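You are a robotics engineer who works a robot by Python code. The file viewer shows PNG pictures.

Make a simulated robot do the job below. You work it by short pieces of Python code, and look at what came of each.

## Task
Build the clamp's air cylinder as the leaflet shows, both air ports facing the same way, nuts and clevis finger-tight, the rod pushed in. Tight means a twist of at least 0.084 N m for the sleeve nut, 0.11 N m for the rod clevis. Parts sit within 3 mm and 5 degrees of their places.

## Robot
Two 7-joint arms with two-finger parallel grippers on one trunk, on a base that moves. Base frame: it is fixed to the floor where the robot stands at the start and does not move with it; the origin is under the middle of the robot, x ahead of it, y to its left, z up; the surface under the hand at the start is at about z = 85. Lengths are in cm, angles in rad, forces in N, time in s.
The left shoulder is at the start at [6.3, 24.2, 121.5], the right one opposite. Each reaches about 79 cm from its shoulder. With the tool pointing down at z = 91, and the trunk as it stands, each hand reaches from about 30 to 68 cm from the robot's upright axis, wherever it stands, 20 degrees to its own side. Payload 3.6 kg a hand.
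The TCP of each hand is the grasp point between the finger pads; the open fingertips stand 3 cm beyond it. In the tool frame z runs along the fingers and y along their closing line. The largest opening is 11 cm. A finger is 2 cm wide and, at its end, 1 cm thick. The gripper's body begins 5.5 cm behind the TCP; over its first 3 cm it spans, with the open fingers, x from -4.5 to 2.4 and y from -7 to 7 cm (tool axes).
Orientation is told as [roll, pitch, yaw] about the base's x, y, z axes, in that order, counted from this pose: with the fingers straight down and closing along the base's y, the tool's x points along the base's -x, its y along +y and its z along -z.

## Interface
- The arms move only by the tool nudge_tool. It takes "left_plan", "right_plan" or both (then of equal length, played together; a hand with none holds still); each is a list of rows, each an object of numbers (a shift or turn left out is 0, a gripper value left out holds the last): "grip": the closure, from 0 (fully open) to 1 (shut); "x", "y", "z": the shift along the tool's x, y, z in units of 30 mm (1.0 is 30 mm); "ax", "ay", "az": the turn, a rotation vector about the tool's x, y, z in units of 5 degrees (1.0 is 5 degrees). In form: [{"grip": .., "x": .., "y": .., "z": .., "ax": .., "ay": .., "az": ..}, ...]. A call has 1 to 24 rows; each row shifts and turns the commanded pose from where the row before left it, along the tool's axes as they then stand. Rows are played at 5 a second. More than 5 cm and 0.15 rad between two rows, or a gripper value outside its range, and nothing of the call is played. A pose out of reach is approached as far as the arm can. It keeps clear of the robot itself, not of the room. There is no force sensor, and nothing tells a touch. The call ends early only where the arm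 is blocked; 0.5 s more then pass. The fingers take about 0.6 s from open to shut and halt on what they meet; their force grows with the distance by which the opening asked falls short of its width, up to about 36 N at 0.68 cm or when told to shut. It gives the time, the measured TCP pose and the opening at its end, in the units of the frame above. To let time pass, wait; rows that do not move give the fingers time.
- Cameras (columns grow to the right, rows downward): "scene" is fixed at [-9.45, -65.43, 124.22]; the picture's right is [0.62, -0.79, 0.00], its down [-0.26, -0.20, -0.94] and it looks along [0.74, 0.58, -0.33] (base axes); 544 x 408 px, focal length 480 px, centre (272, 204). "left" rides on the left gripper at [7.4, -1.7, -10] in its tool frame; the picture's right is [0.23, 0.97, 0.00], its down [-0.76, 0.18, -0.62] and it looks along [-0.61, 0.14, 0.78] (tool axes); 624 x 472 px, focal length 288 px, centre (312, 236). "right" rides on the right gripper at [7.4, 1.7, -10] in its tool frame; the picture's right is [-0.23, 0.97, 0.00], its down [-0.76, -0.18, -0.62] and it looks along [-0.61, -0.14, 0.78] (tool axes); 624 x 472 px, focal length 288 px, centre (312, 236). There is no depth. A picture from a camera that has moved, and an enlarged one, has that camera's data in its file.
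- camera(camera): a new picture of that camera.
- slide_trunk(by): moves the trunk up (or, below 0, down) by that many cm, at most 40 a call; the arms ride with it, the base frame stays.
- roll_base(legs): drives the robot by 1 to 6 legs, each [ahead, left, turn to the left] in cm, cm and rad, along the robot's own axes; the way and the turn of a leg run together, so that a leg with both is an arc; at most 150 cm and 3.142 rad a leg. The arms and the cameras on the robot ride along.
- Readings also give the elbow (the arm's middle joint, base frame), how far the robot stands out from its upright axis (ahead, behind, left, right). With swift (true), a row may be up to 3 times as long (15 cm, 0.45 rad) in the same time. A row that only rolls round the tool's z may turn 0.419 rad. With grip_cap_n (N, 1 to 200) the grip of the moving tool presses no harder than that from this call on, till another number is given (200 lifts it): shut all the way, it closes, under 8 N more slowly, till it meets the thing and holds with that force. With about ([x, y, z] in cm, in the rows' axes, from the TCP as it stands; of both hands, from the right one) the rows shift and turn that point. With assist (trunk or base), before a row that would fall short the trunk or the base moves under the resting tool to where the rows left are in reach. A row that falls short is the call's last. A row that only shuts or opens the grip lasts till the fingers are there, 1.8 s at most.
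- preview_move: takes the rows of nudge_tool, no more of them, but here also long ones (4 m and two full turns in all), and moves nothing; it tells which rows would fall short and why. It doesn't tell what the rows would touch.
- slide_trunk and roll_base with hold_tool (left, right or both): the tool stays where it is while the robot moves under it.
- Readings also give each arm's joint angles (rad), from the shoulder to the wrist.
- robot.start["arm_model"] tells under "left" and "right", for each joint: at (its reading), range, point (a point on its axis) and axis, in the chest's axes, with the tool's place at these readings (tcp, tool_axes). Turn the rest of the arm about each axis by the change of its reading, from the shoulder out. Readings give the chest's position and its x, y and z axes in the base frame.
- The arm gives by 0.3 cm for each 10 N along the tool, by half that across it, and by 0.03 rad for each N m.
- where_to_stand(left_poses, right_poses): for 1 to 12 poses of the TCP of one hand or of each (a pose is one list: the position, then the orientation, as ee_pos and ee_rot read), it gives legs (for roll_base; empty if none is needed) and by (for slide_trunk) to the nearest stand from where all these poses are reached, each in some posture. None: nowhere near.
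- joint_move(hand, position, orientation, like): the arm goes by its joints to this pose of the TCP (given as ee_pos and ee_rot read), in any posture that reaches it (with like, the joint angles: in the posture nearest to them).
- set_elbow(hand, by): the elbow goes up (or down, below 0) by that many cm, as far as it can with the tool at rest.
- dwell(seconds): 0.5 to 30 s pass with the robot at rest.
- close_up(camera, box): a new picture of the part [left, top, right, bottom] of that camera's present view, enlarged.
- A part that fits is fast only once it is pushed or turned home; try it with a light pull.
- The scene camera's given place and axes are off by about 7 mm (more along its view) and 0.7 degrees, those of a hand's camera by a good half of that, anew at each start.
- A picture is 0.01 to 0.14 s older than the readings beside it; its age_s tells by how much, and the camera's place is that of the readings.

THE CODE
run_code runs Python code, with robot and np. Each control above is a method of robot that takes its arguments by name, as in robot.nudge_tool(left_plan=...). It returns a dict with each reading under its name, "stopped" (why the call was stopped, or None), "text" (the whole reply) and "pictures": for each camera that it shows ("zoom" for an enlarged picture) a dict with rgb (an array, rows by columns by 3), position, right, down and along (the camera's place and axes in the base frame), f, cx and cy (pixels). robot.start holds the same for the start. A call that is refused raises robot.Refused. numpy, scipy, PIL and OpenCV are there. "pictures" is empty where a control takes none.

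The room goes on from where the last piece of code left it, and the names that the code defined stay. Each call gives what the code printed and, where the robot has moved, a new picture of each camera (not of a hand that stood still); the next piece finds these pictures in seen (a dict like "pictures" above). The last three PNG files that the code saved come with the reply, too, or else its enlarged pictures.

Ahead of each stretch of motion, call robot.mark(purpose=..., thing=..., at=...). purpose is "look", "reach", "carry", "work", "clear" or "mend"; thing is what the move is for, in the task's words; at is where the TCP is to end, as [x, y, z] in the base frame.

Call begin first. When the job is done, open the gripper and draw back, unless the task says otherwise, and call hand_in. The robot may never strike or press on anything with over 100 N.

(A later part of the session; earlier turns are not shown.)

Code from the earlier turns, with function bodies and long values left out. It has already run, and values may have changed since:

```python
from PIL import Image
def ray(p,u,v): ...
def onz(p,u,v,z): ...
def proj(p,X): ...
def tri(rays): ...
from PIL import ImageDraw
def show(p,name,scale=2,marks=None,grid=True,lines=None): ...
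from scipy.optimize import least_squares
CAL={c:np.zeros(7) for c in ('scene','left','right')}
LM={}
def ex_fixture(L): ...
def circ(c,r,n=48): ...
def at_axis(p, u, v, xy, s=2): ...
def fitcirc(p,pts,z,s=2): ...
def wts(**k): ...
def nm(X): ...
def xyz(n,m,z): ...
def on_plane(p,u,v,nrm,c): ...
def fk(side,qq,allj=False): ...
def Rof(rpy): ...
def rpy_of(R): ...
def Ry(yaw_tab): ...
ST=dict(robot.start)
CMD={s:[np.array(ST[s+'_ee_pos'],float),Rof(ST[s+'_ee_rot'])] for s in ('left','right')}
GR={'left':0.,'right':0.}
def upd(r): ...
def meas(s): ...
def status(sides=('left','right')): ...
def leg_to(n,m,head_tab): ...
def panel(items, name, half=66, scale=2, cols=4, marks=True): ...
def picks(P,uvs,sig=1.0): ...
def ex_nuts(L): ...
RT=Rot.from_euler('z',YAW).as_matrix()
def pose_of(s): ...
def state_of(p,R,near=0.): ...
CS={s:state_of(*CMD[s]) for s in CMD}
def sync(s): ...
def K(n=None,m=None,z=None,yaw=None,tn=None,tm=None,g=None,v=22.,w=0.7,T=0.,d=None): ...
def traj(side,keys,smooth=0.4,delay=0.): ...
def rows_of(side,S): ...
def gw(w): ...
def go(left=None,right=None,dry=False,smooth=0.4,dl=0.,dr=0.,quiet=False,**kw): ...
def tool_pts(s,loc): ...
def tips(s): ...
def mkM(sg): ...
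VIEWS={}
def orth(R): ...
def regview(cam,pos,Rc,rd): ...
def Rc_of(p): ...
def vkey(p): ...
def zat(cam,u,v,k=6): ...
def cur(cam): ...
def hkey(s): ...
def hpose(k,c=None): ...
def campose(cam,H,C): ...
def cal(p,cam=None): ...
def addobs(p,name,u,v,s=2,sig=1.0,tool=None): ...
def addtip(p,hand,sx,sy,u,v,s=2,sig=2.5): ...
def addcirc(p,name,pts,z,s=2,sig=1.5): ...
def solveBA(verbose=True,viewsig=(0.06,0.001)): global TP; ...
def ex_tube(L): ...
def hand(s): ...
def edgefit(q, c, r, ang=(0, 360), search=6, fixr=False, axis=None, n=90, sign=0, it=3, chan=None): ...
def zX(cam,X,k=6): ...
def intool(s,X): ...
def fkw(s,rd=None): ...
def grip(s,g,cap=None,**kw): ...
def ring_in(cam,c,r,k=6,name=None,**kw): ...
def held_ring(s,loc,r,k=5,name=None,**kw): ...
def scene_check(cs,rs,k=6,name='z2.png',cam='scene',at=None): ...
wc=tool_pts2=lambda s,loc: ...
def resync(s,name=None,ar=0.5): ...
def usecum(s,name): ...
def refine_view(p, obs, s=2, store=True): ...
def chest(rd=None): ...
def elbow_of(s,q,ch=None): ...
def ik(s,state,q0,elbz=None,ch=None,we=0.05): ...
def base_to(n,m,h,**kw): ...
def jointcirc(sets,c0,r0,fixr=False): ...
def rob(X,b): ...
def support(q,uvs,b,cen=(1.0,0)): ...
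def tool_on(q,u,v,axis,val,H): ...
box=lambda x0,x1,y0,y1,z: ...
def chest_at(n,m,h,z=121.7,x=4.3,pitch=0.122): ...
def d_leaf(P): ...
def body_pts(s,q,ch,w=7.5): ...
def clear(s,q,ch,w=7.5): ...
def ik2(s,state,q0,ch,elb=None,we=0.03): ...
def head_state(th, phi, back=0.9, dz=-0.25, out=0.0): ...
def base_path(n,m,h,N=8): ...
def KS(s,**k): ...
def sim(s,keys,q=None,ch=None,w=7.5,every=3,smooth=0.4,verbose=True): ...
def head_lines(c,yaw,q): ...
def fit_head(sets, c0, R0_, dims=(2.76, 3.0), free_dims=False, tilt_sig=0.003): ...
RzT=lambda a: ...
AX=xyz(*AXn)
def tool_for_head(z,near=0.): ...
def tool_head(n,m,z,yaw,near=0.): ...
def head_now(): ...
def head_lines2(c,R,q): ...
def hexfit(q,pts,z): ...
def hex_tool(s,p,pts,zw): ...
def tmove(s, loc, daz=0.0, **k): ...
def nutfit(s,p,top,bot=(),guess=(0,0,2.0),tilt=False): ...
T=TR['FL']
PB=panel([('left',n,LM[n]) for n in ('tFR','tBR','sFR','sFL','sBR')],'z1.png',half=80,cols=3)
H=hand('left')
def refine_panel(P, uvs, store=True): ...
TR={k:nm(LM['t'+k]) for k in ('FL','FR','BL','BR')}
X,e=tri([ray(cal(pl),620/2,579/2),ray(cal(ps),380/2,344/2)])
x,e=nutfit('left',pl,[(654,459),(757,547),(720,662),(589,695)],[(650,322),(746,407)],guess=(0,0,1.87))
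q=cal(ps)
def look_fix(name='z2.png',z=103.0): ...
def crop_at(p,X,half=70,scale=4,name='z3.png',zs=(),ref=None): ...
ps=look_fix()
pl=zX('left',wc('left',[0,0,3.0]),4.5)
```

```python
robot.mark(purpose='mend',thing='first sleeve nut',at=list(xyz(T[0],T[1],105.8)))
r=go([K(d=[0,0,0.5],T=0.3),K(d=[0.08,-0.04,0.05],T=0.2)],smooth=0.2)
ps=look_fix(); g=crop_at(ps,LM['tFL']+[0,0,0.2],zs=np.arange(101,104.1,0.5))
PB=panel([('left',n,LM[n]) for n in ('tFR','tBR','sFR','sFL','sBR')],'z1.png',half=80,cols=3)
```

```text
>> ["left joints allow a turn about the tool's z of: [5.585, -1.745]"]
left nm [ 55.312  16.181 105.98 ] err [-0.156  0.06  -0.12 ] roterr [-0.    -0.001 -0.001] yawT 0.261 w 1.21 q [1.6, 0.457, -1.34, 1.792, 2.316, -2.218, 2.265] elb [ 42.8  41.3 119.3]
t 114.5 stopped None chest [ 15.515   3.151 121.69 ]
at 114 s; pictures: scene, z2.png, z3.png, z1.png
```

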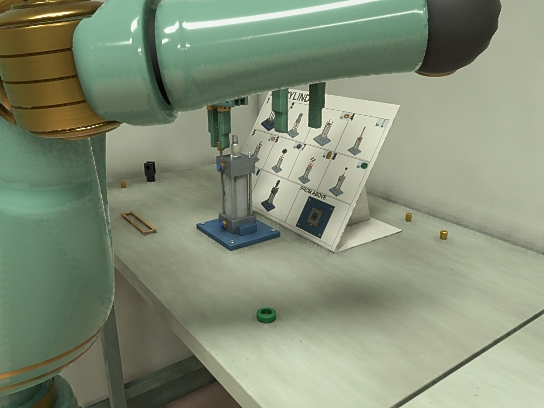

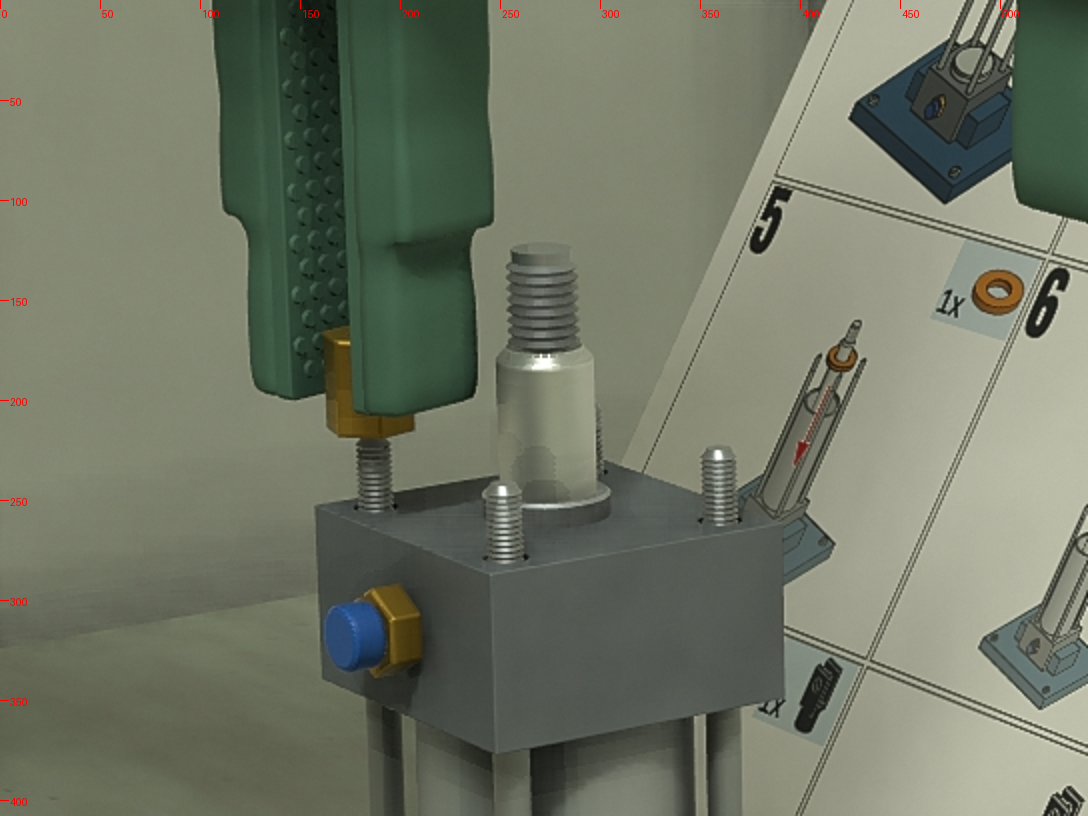

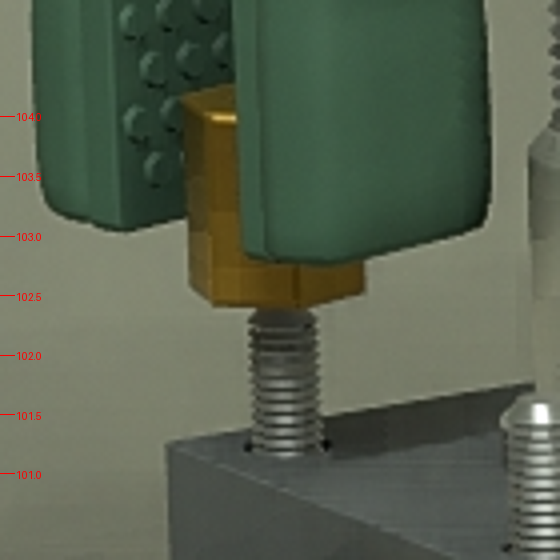

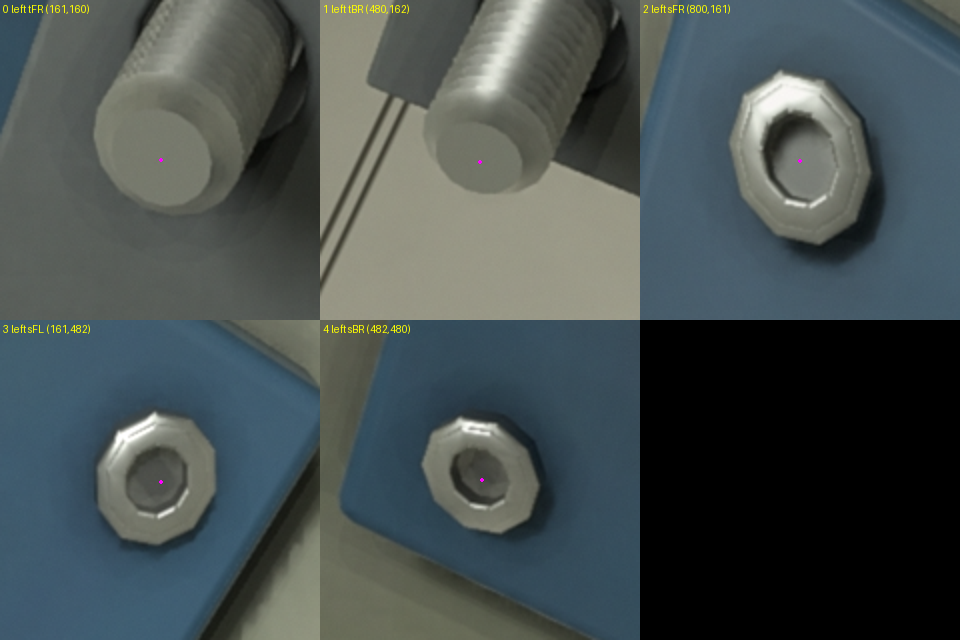

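```python
man=[(161,159),(479,158),(801,157),(157,480),(480,477)]
for g,uv in zip(PB,man):
    q=cal(g['crop']); X=LM[g['lab']]; Xm=onz(cal(g),uv[0]/2,uv[1]/2,X[2])
    for r0 in ((0.19,0.17) if g['lab'][0]=='t' else (0.22,0.45)):
        o=edgefit(q,X,r0,search=9,n=60); print(g['lab'],r0,nm(o[0]-Xm).round(3),np.round(o[1:],3))
refine_panel(PB,man)
NIN=np.array([-0.1,0,1.93])
print('nut bottom',nm(wc('left',NIN+[0,0,1.6])),TR['FL'],nm(hand('left')[0]),CS['left'])
print('scene',nm(at_axis(cal(g0:=crop_at(ps,LM['tFL']+[0,0,0.2],name=None)),277,296,LM['tFL'],s=4)))
```

```text
tFR 0.19 [-0.005 -0.     0.   ] [0.197 0.243 0.767]
tFR 0.17 [-0.005 -0.001  0.   ] [0.197 0.233 0.75 ]
tBR 0.19 [0.002 0.001 0.   ] [0.196 0.244 0.867]
tBR 0.17 [0.002 0.001 0.   ] [0.196 0.24  0.867]
sFR 0.22 [ 0.004 -0.005  0.   ] [0.255 0.447 0.7  ]
sFR 0.45 [0.017 0.006 0.   ] [0.455 0.494 0.75 ]
sFL 0.22 [ 0.002 -0.006  0.   ] [0.243 0.242 1.   ]
sFL 0.45 [ 0.002 -0.     0.   ] [0.458 0.493 0.967]
sBR 0.22 [-0.002 -0.006  0.   ] [0.239 0.23  0.967]
sBR 0.45 [-0.008  0.006  0.   ] [0.463 0.426 0.95 ]
view corr [-0.003  0.008  0.024] [ 0.4 -0.4  0.6] res [-0.003 -0.008  0.001  0.    -0.013  0.007  0.012  0.     0.004  0.002]
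nut bottom [ 55.46   16.089 102.535] [ 55.518  16.116 102.419] [ 55.356  16.062 106.065] [ 55.468  16.121 106.1     0.      0.      0.262]
scene [ 55.484  16.136 102.5  ]
at 114 s; pictures: none, as the robot has not moved
```

```python
LR={'t':0.197,'s':0.243}
def locate(s,names=('tFL','tFR','tBL','tBR','sFL','sFR','sBL','sBR'),store=False,verbose=True):
    base=cur(s); obs=[]; k=vkey(base)
    for rep in range(2):
        obs=[]
        for n in names:
            u,v=proj(cal(base),LM[n])
            if not(6<u<618 and 6<v<340): continue
            if rep==0: PC_[n]=zat(s,u,v)
            if n not in PC_: continue
            p=PC_[n]; q=cal(p); r0=LR[n[0]]; px=q['f']/np.linalg.norm(LM[n]-q['position'])
            try: c,r_,e,sh=edgefit(q,LM[n],r0,search=(0.13 if rep==0 else 0.06)*px,n=60)
            except Exception: continue
            if abs(r_-r0)<0.02 and sh>0.6 and e<0.6:
                uu,vv=proj(q,c); obs.append((n,((uu-p['cx'])/p['f']*base['f']+base['cx']),((vv-p['cy'])/p['f']*base['f']+base['cy'])))
        if not obs: print('no landmarks'); return False
        X=np.array([LM[o[0]] for o in obs]); xy=np.array([[(o[1]-base['cx'])/base['f'],(o[2]-base['cy'])/base['f']] for o in obs])
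        def f(c):
            P,R=campose(s,hpose(k,c),CAL[s]); d=(X-P)@R
            return np.r_[((d[:,:2]/d[:,2:]*(1+CAL[s][6])-xy)*d[:,2:]).ravel()/0.012,c[:3]/0.07,c[3:]/0.001]
        sol=least_squares(f,np.zeros(6),x_scale=[.05]*3+[.001]*3,loss='soft_l1',f_scale=1.5); VIEWS[k]['c']=sol.x
    if verbose: print('located on',[o[0] for o in obs],'corr',nm(sol.x[:3]),'max res',np.abs(sol.fun[:-6]).max().round(1)*0.012)
    if store:
        for o in obs: addobs(base,o[0],o[1],o[2],1,sig=0.25)
    PC_.clear(); return True
PC_={}
robot.mark(purpose='carry',thing='first sleeve nut',at=list(xyz(T[0],T[1],105.7)))
r=go([K(d=[0.07,0.02,0],T=0.2),K(d=[0,0,-0.45],v=1.0)],smooth=0.2)
locate('left',('tFR','tBR','sFR','sFL','sBR')); print('nut bottom',nm(wc('left',NIN+[0,0,1.6])),TR['FL'],nm(hand('left')[0]),CS['left'])
ps=look_fix(); g=crop_at(ps,LM['tFL']+[0,0,0.2],zs=np.arange(101,104.1,0.5))
```

```text
>> ["left joints allow a turn about the tool's z of: [5.585, -1.745]"]
left nm [ 55.569  15.986 105.63 ] err [ 0.031 -0.155 -0.02 ] roterr [ 0.002 -0.001 -0.001] yawT 0.261 w 1.21 q [1.578, 0.45, -1.323, 1.787, 2.309, -2.241, 2.276] elb [ 43.   41.7 118.7]
t 115.6 stopped None chest [ 15.522   3.164 121.7  ]
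located on ['tFR', 'tBR', 'sFR', 'sFL', 'sBR'] corr [-0.035  0.057  0.064] max res 0.012
nut bottom [ 55.59   16.061 102.21 ] [ 55.518  16.116 102.419] [ 55.489  16.028 105.74 ] [ 55.538  16.141 105.65    0.      0.      0.262]
at 116 s; pictures: scene, left, z2.png, z3.png
```

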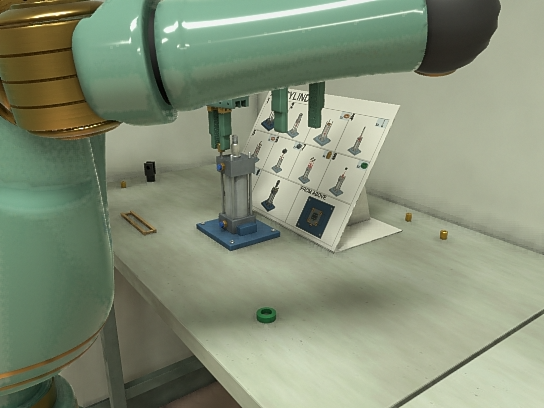

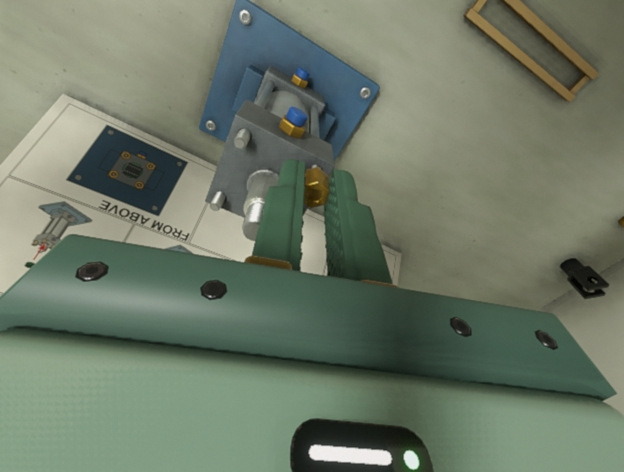

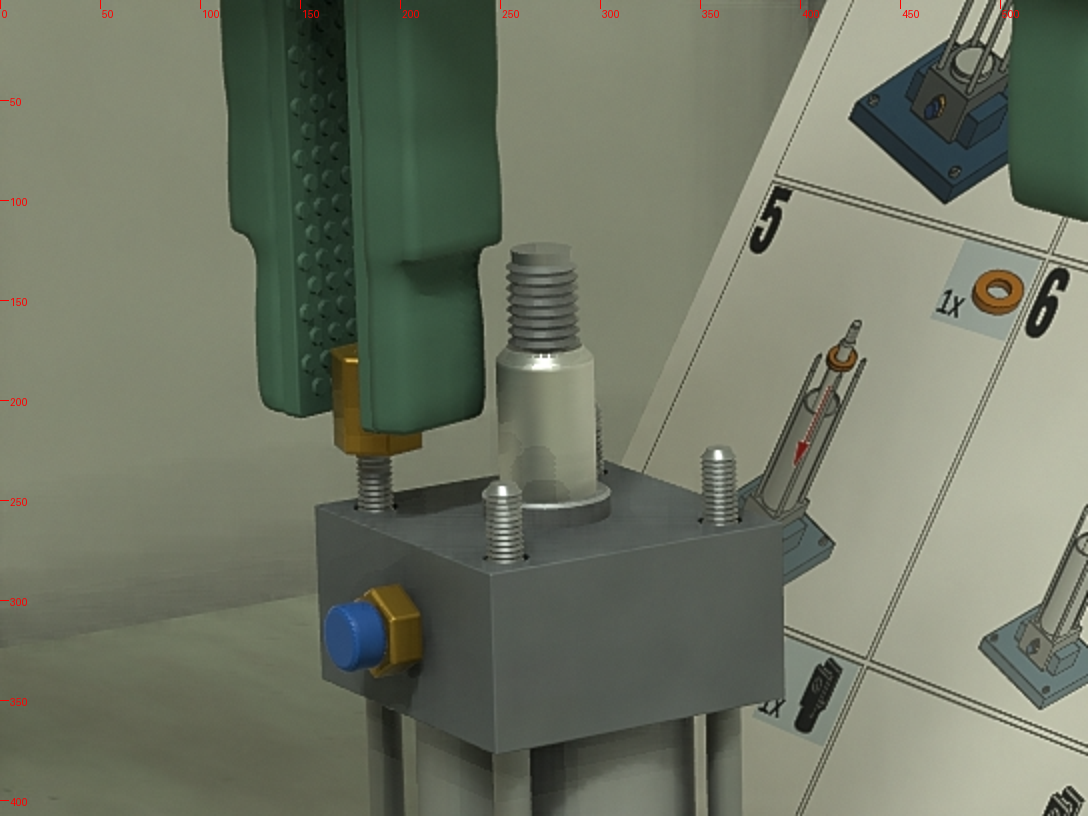

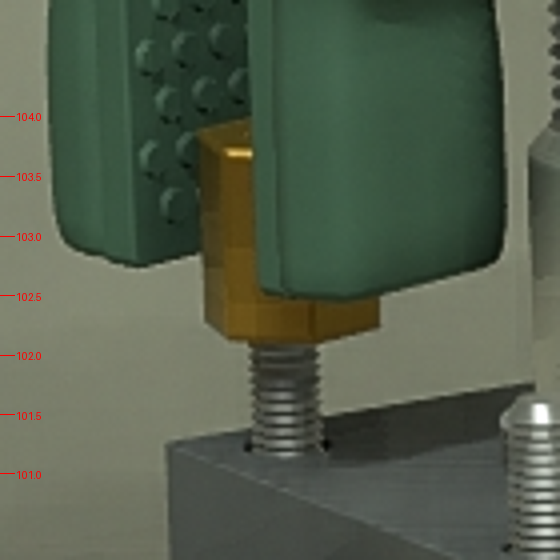

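```python
r=go([K(d=[-0.055,0.045,-0.15],T=0.4)],smooth=0.2)
locate('left',('tFR','tBR','sFR','sFL','sBR')); print('nut bottom',nm(wc('left',NIN+[0,0,1.6])),TR['FL'],nm(hand('left')[0]),CS['left'])
ps=zX('scene',np.r_[AX[:2],103]); g=crop_at(ps,LM['tFL']+[0,0,0.2],zs=np.arange(101,104.1,0.5))
```

```text
>> ["left joints allow a turn about the tool's z of: [5.585, -1.745]"]
left nm [ 55.366  16.072 105.49 ] err [-0.117 -0.114 -0.01 ] roterr [ 0.002 -0.003 -0.001] yawT 0.261 w 1.21 q [1.573, 0.452, -1.323, 1.794, 2.302, -2.236, 2.276] elb [ 42.7  41.5 118.6]
t 116.5 stopped None chest [ 15.544   3.16  121.7  ]
located on ['tFR', 'tBR', 'sFR', 'sFL', 'sBR'] corr [-0.027 -0.071  0.016] max res 0.009600000000000001
nut bottom [ 55.499  16.045 101.992] [ 55.518  16.116 102.419] [ 55.391  16.012 105.522] [ 55.483  16.186 105.5     0.      0.      0.262]
at 117 s; pictures: scene, z3.png
```

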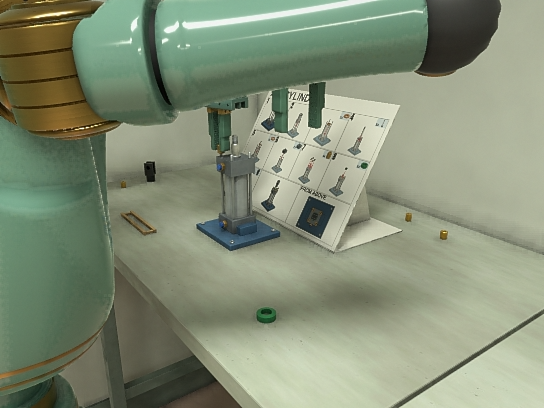

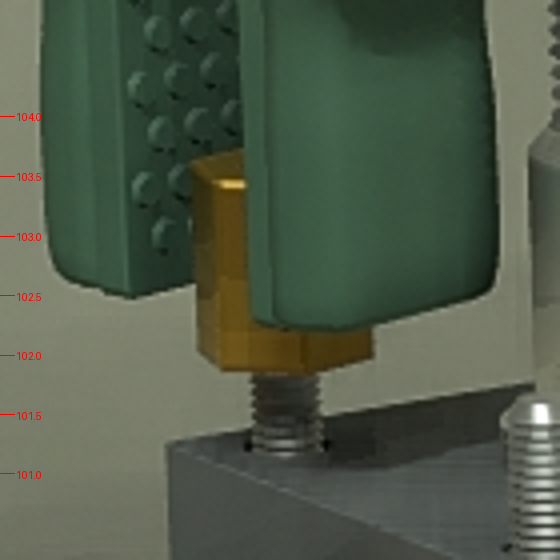

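```python
def twist_rows(s,dyaw,dz=0.,off=(0,0),step=0.40,g=None,dxy=(0,0)):
    # turn about the vertical line through the tool point off; dyaw>0 is clockwise from above
    N=max(1,int(np.ceil(abs(dyaw)/step-1e-9))); s0=CS[s].copy(); o=np.array([off[0],off[1],0.])
    A=s0[:3]+RT.T@pose_of(s0)[1]@o; out=[]
    for i in range(1,N+1):
        st=s0.copy(); st[5]-=dyaw*i/N; st[:3]=A-RT.T@pose_of(st)[1]@o+np.array([dxy[0],dxy[1],dz])*i/N
        out.append(np.r_[st,GR[s] if g is None else g])
    return np.array(out)
robot.mark(purpose='work',thing='first sleeve nut',at=list(xyz(T[0],T[1],104.8)))
try: r=go(twist_rows('left',np.radians(60),-0.45,NIN[:2],step=0.27))
except robot.Refused as e: print('refused',e)
locate('left',('tFR','tBR','tBL','sFR','sFL','sBR','sBL')); print('nut bottom',nm(wc('left',NIN+[0,0,1.6])),TR['FL'],nm(hand('left')[0]),CS['left'])
ps=look_fix(); g=crop_at(ps,LM['tFL']+[0,0,0.2],zs=np.arange(101,104.1,0.5))
pl=zX('left',wc('left',[0,0,3.0]),4.5); show(pl,'z1.png')
```

```text
>> ["left joints allow a turn about the tool's z of: [4.538, -2.793]"]
left nm [ 55.568  16.267 105.18 ] err [ 0.059 -0.015  0.13 ] roterr [-0.003 -0.001 -0.006] yawT -0.791 w 1.21 q [1.447, 0.424, -1.178, 1.792, 2.34, -2.433, 1.337] elb [ 42.4  41.1 115.3]
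t 117.8 stopped None chest [ 15.534   3.157 121.73 ]
numpy/_core/fromnumeric.py:3860: RuntimeWarning: Mean of empty slice.
  return _methods._mean(a, axis=axis, dtype=dtype,
numpy/_core/_methods.py:144: RuntimeWarning: invalid value encountered in scalar divide
  ret = ret.dtype.type(ret / rcount)
located on ['tFR', 'sFR', 'sFL', 'sBL'] corr [-0.079 -0.008 -0.029] max res 0.018000000000000002
nut bottom [ 55.497  16.151 101.633] [ 55.518  16.116 102.419] [ 55.422  16.23  105.163] [ 55.509  16.282 105.05    0.      0.     -0.785]
at 118 s; pictures: scene, left, z2.png, z3.png, z1.png
```

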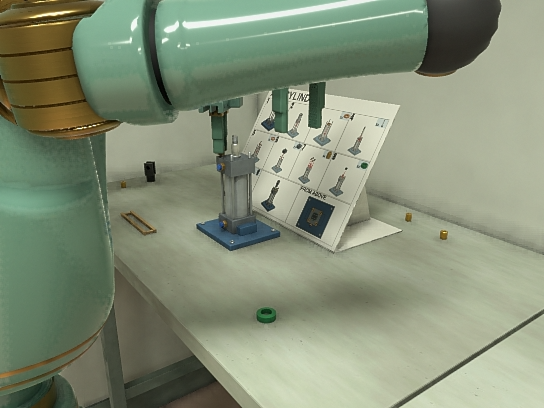

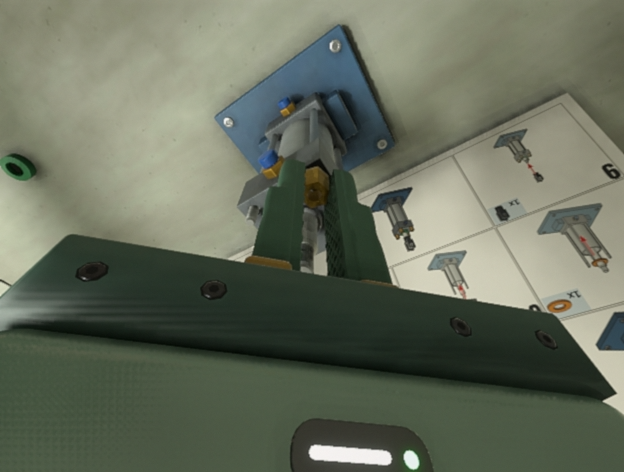

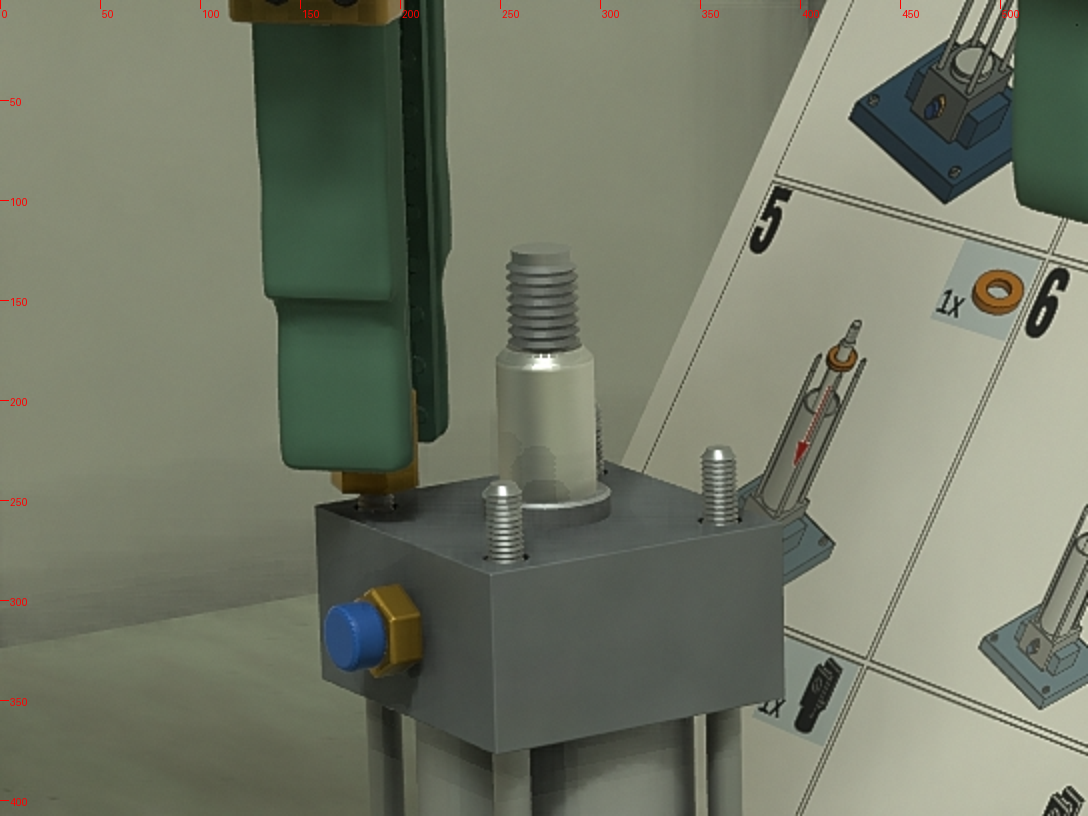

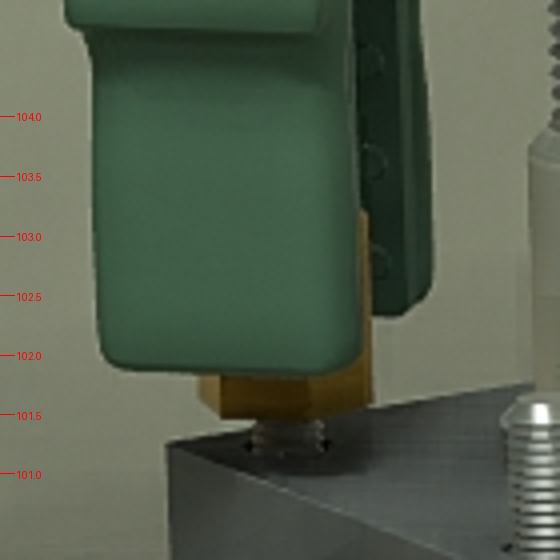

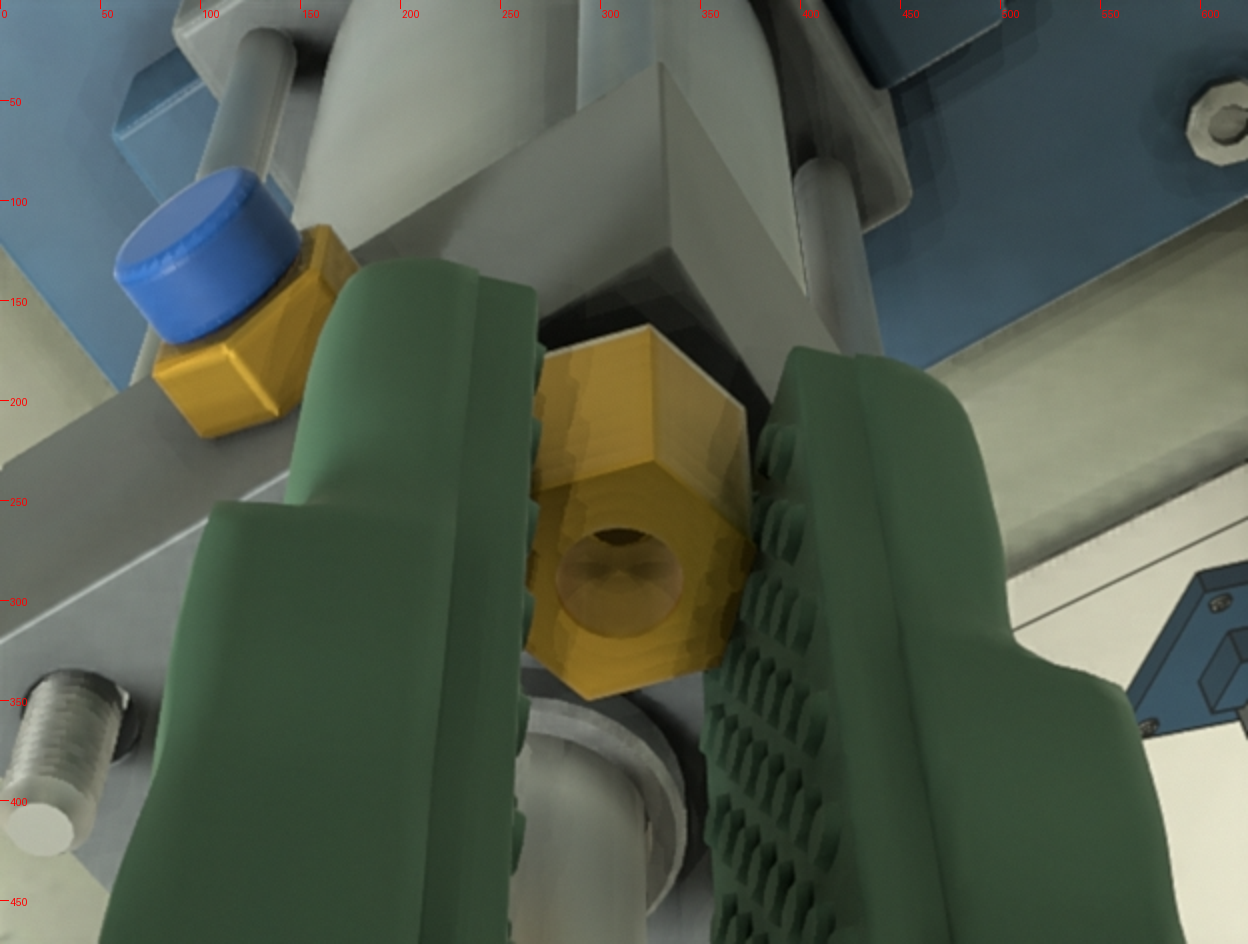

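```python
import warnings; warnings.filterwarnings('ignore')
r=go(twist_rows('left',np.radians(48),-0.12,NIN[:2],step=0.3))
locate('left',('tFR','tBR','tBL','sFR','sFL','sBR','sBL')); print('nut bottom',nm(wc('left',NIN+[0,0,1.6])),TR['FL'],nm(hand('left')[0]),CS['left'])
ps=look_fix(); g=crop_at(ps,LM['tFL']+[0,0,0.2],zs=np.arange(101,104.1,0.5))
pl=zX('left',wc('left',[0,0,3.0]),4.5); show(pl,'z1.png')
```

```text
>> ["left joints allow a turn about the tool's z of: [3.665, -3.491]"]
left nm [ 55.598  16.203 105.07 ] err [ 0.013 -0.108  0.14 ] roterr [ 0.     0.    -0.009] yawT -1.632 w 1.21 q [1.447, 0.422, -1.175, 1.791, 2.346, -2.442, 0.497] elb [ 42.4  40.6 115.3]
t 118.8 stopped None chest [ 15.646   3.096 121.56 ]
located on ['tBL', 'sBL'] corr [-0.05   0.018  0.012] max res 0.006
nut bottom [ 55.505  16.16  101.635] [ 55.518  16.116 102.419] [ 55.51   16.262 105.165] [ 55.585  16.311 104.93    0.      0.     -1.623]
at 119 s; pictures: scene, left, z2.png, z3.png, z1.png
```

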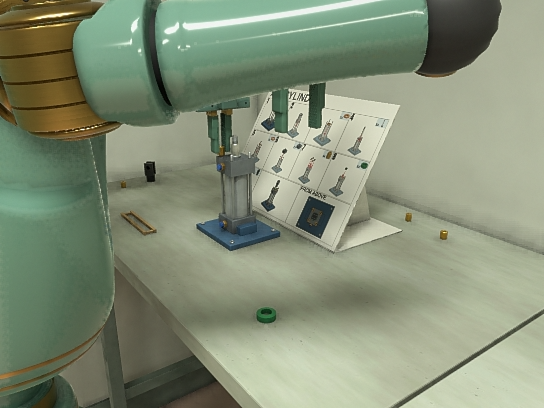

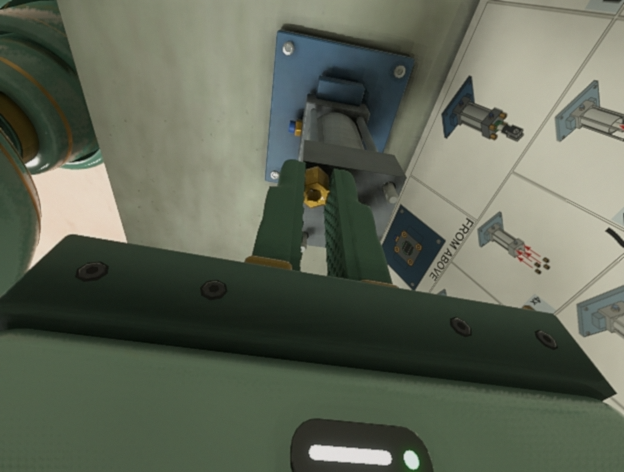

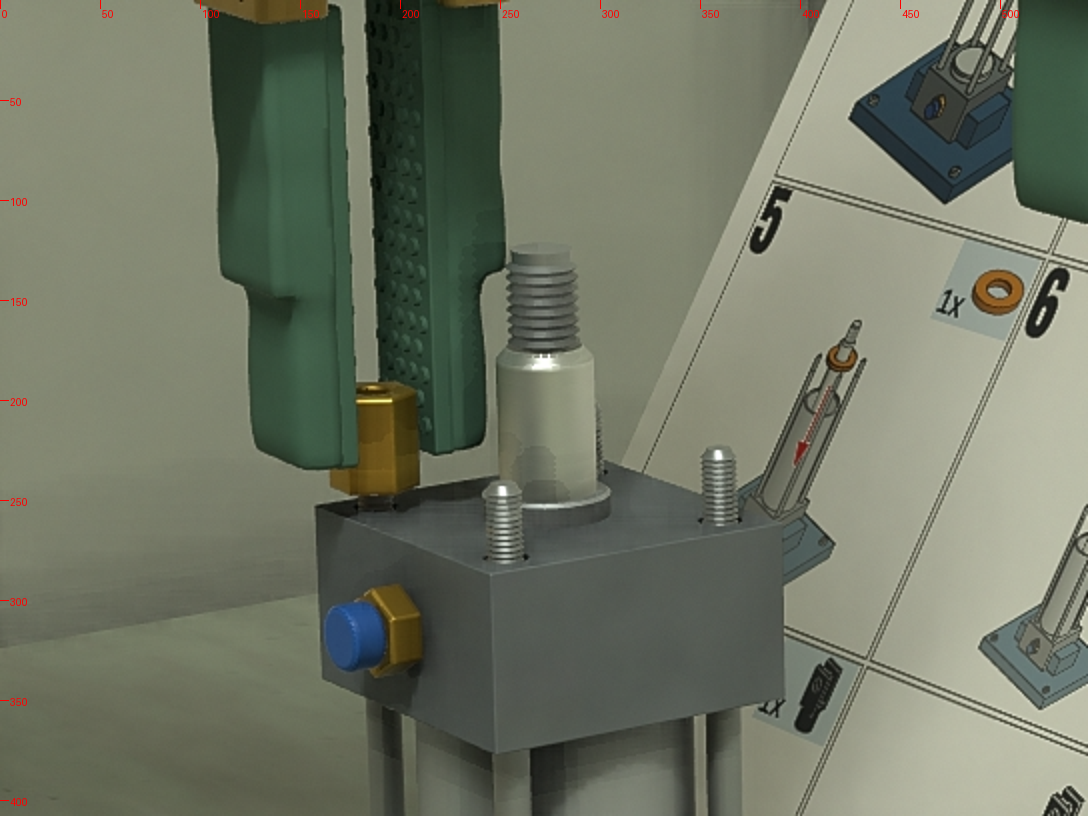

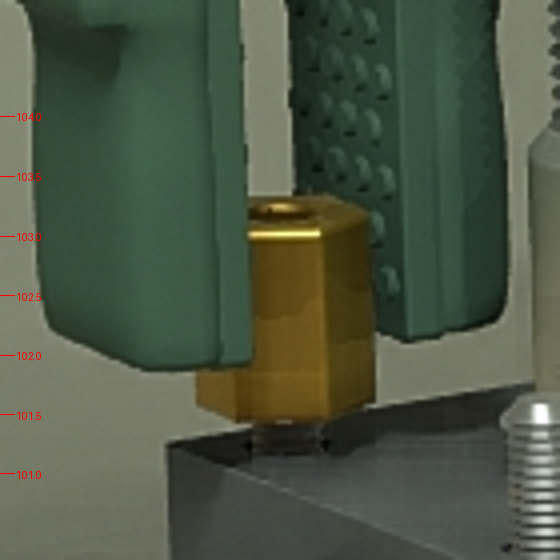

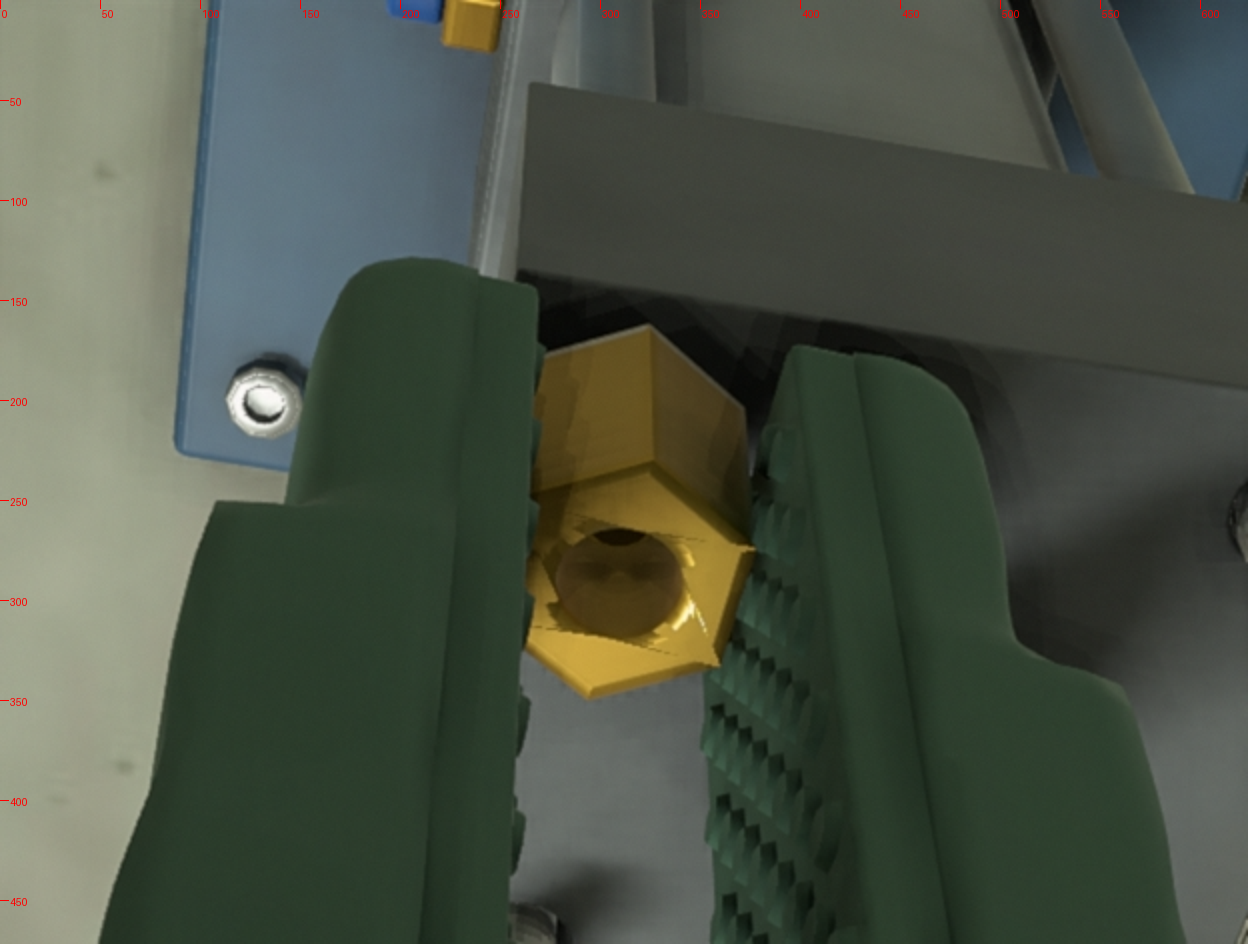

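```python
def axis_state(A,z,yaw,off):
    st=np.array([0,0,z,0,0,yaw],float); d=RT.T@pose_of(st)[1]@np.array([off[0],off[1],0.]); st[:2]=np.array(A[:2])-d[:2]; return st
def arc(A,z0,z1,y0,y1,off0,off1,g,step=0.419):
    N=max(1,int(np.ceil(abs(y1-y0)/step-1e-3))); f=np.arange(1,N+1)/N
    return [np.r_[axis_state(A,z0+(z1-z0)*t,y0+(y1-y0)*t,np.array(off0)+(np.array(off1)-np.array(off0))*t),g] for t in f]
def hold(row,g=None):
    r=np.array(row).copy()
    if g is not None: r[6]=g
    return [r]
GO=gw(1.8); OFF=(-0.45,0)
A=(CS['left'][:3]+RT.T@CMD['left'][1]@np.r_[NIN[:2],0])[:2]; print(A)
ymid=np.radians(-45); y0=ymid+np.radians(59.9); y1=ymid-np.radians(59.9)
S=arc(A,CS['left'][2],105.0,CS['left'][5],np.radians(-96),NIN[:2],NIN[:2],1.0); S+=hold(S[-1]); S+=hold(S[-1],GO)
S+=arc(A,105.0,105.0,np.radians(-96),np.radians(23.8),NIN[:2],OFF,GO)
r=go(np.array(S))
locate('left',('tFR','tBR','tBL','sFR','sFL','sBR','sBL')); print('axis',nm(wc('left',[-0.45,0,2])),TR['FL'],nm(hand('left')[0]-CMD['left'][0]))
ps=look_fix(); g=crop_at(ps,LM['tFL']+[0,0,0.2],zs=np.arange(101,104.1,0.5))
pl=zX('left',wc('left',[0,0,3.0]),4.5); show(pl,'z1.png')
```

```text
[55.58  16.212]
>> ["left joints allow a turn about the tool's z of: [5.76, -1.571]"]
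left nm [ 55.119  16.061 105.09 ] err [-0.049  0.031  0.09 ] roterr [ 0.004 -0.005  0.006] yawT 0.421 w 1.83 q [1.778, 0.478, -1.592, 1.806, 2.265, -1.916, 2.262] elb [ 42.6  41.9 123.9]
t 121.0 stopped None chest [ 15.598   3.082 121.6  ]
located on ['tFR', 'tBR', 'sFR', 'sFL', 'sBR'] corr [-0.025 -0.003 -0.021] max res 0.013200000000000002
axis [ 55.476  16.268 103.061] [ 55.518  16.116 102.419] [-0.106  0.046  0.06 ]
at 121 s; pictures: scene, left, z2.png, z3.png, z1.png
```

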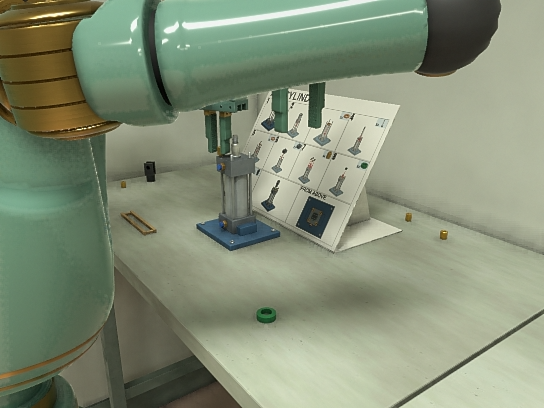

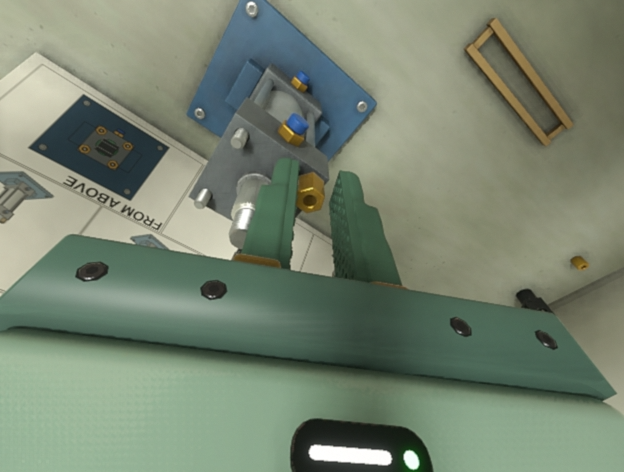

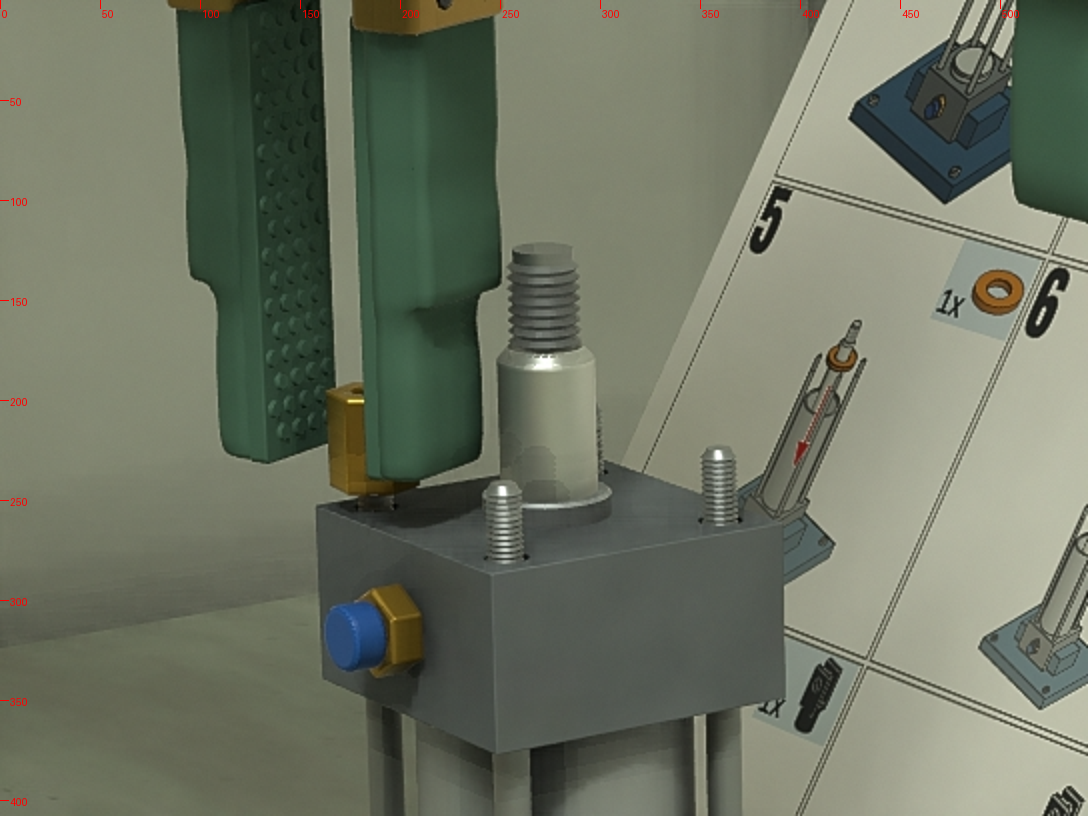

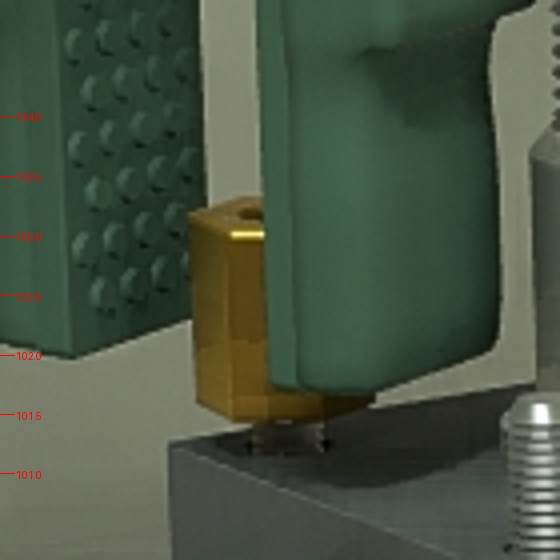

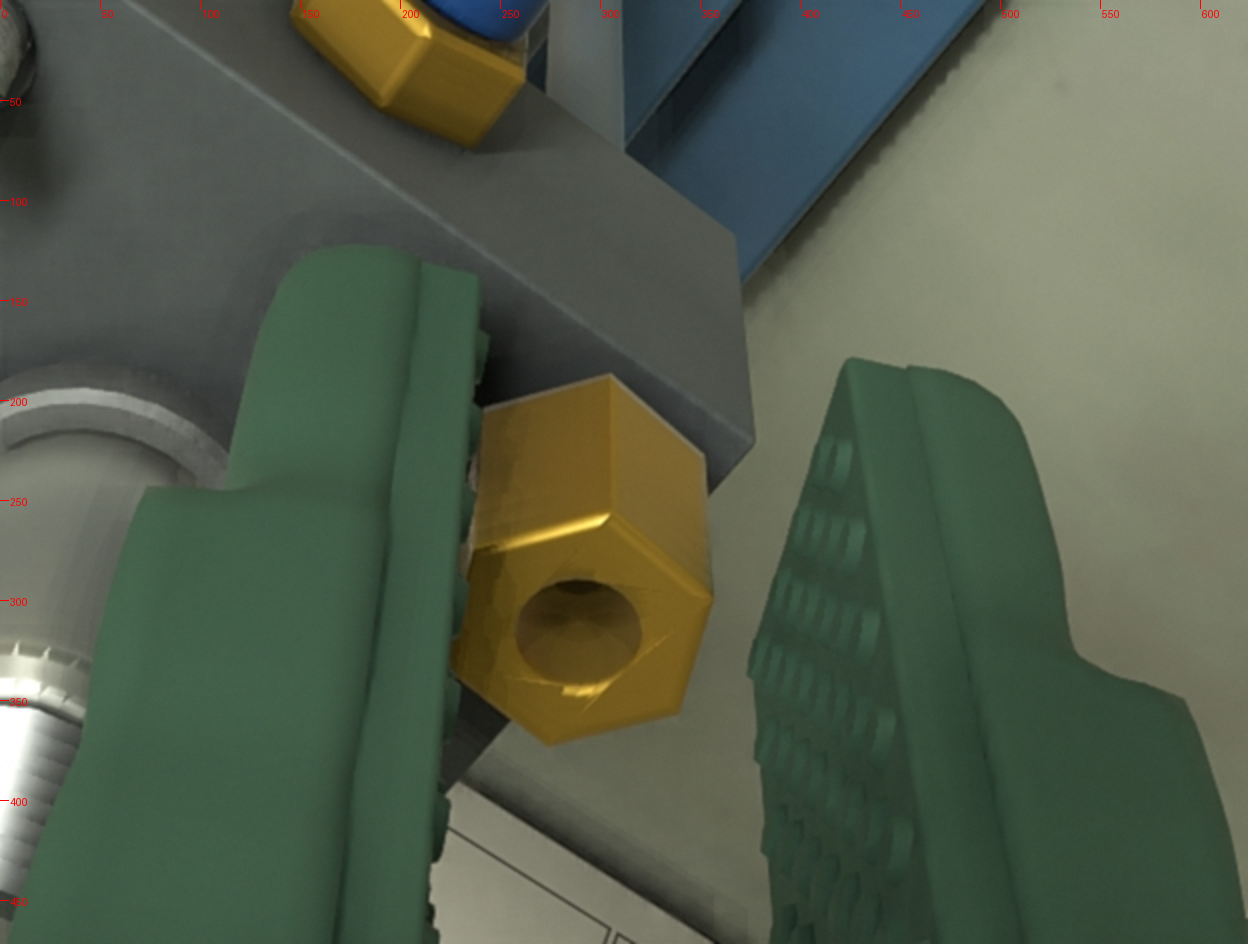

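```python
def gold_z(X,name=None):
    p=zX('scene',np.r_[AX[:2],103]); q=cal(p); im=p['rgb'].astype(float); u,v=proj(q,np.r_[X[:2],101.25]); u2,v2=proj(q,np.r_[X[:2],103.6])
    sc_=(im[...,0]-im[...,2])/(im.sum(-1)+30); out=[]
    for du in range(-14,15,2):
        col=sc_[int(v2):int(v)+10,int(u+du)]; idx=np.where(col>0.2)[0]
        if len(idx)>3: out.append((int(v2)+idx.max()+1,int(v2)+idx.min()))
    if name: crop_at(p,np.r_[X[:2],102.5],name=name,zs=np.arange(101,104.1,0.5))
    if not out: return None
    out=np.array(out,float); pxcm=(v-v2)/2.35
    return round((v-np.median(out[:,0]))/pxcm+0.13,3)   # rough gap under the nut
def stroke(s,A,z,ya,yb,reopen=True,off=OFF,cap=None,go_=GO):
    S=[]; st=np.r_[CS[s],GR[s]]
    if reopen:
        S+=hold(st,go_); S+=arc(A,CS[s][2],z,CS[s][5],ya,off,off,go_); S+=hold(S[-1])
    else: S+=[np.r_[axis_state(A,z,ya,off),GR[s]]]; S+=hold(S[-1])
    S+=hold(S[-1],1.0); S+=arc(A,z,z,ya,yb,off,off,1.0)
    kw={} if cap is None else dict(grip_cap_n=cap)
    import io,contextlib
    with contextlib.redirect_stdout(io.StringIO()) as b: r=go(**{s:np.array(S)},quiet=True,**kw)
    if 'STOP' in b.getvalue(): print(b.getvalue())
    P_,R_=meas(s); print('w',ST[s+'_gripper_width'],'lag',round(state_of(P_,R_,yb)[5]-yb,4),'err',nm(P_-CMD[s][0]).round(2),'t',ST['t'],'elb',nm(ST[s+'_elbow']).round(0),end=' ')
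    return r
A=np.array([55.61,16.10]); y0=np.radians(14.9); y1=np.radians(-105)
print(gold_z(LM['tFL']))
stroke('left',A,105.0,CS['left'][5],y1,reopen=False,cap=16); print('gap',gold_z(LM['tFL']))
for i in range(2):
    stroke('left',A,105.0,y0,y1); print('gap',gold_z(LM['tFL'],'z3.png'))
    if ST['left_gripper_width']>1.3: break
ps=look_fix()
pl=zX('left',wc('left',[0,0,3.0]),4.5); show(pl,'z1.png')
```

```text
0.333
w 1.22 lag 0.0015 err [-0.08 -0.09 -0.01] t 123.6 elb [ 42.  41. 115.] gap 0.266
w 1.22 lag -0.0045 err [-0.06  0.02 -0.08] t 127.6 elb [ 42.  41. 116.] gap 0.233
w 1.22 lag -0.0035 err [-0.15 -0.02  0.04] t 131.6 elb [ 43.  41. 116.] gap 0.199
at 132 s; pictures: scene, left, z3.png, z2.png, z1.png
```

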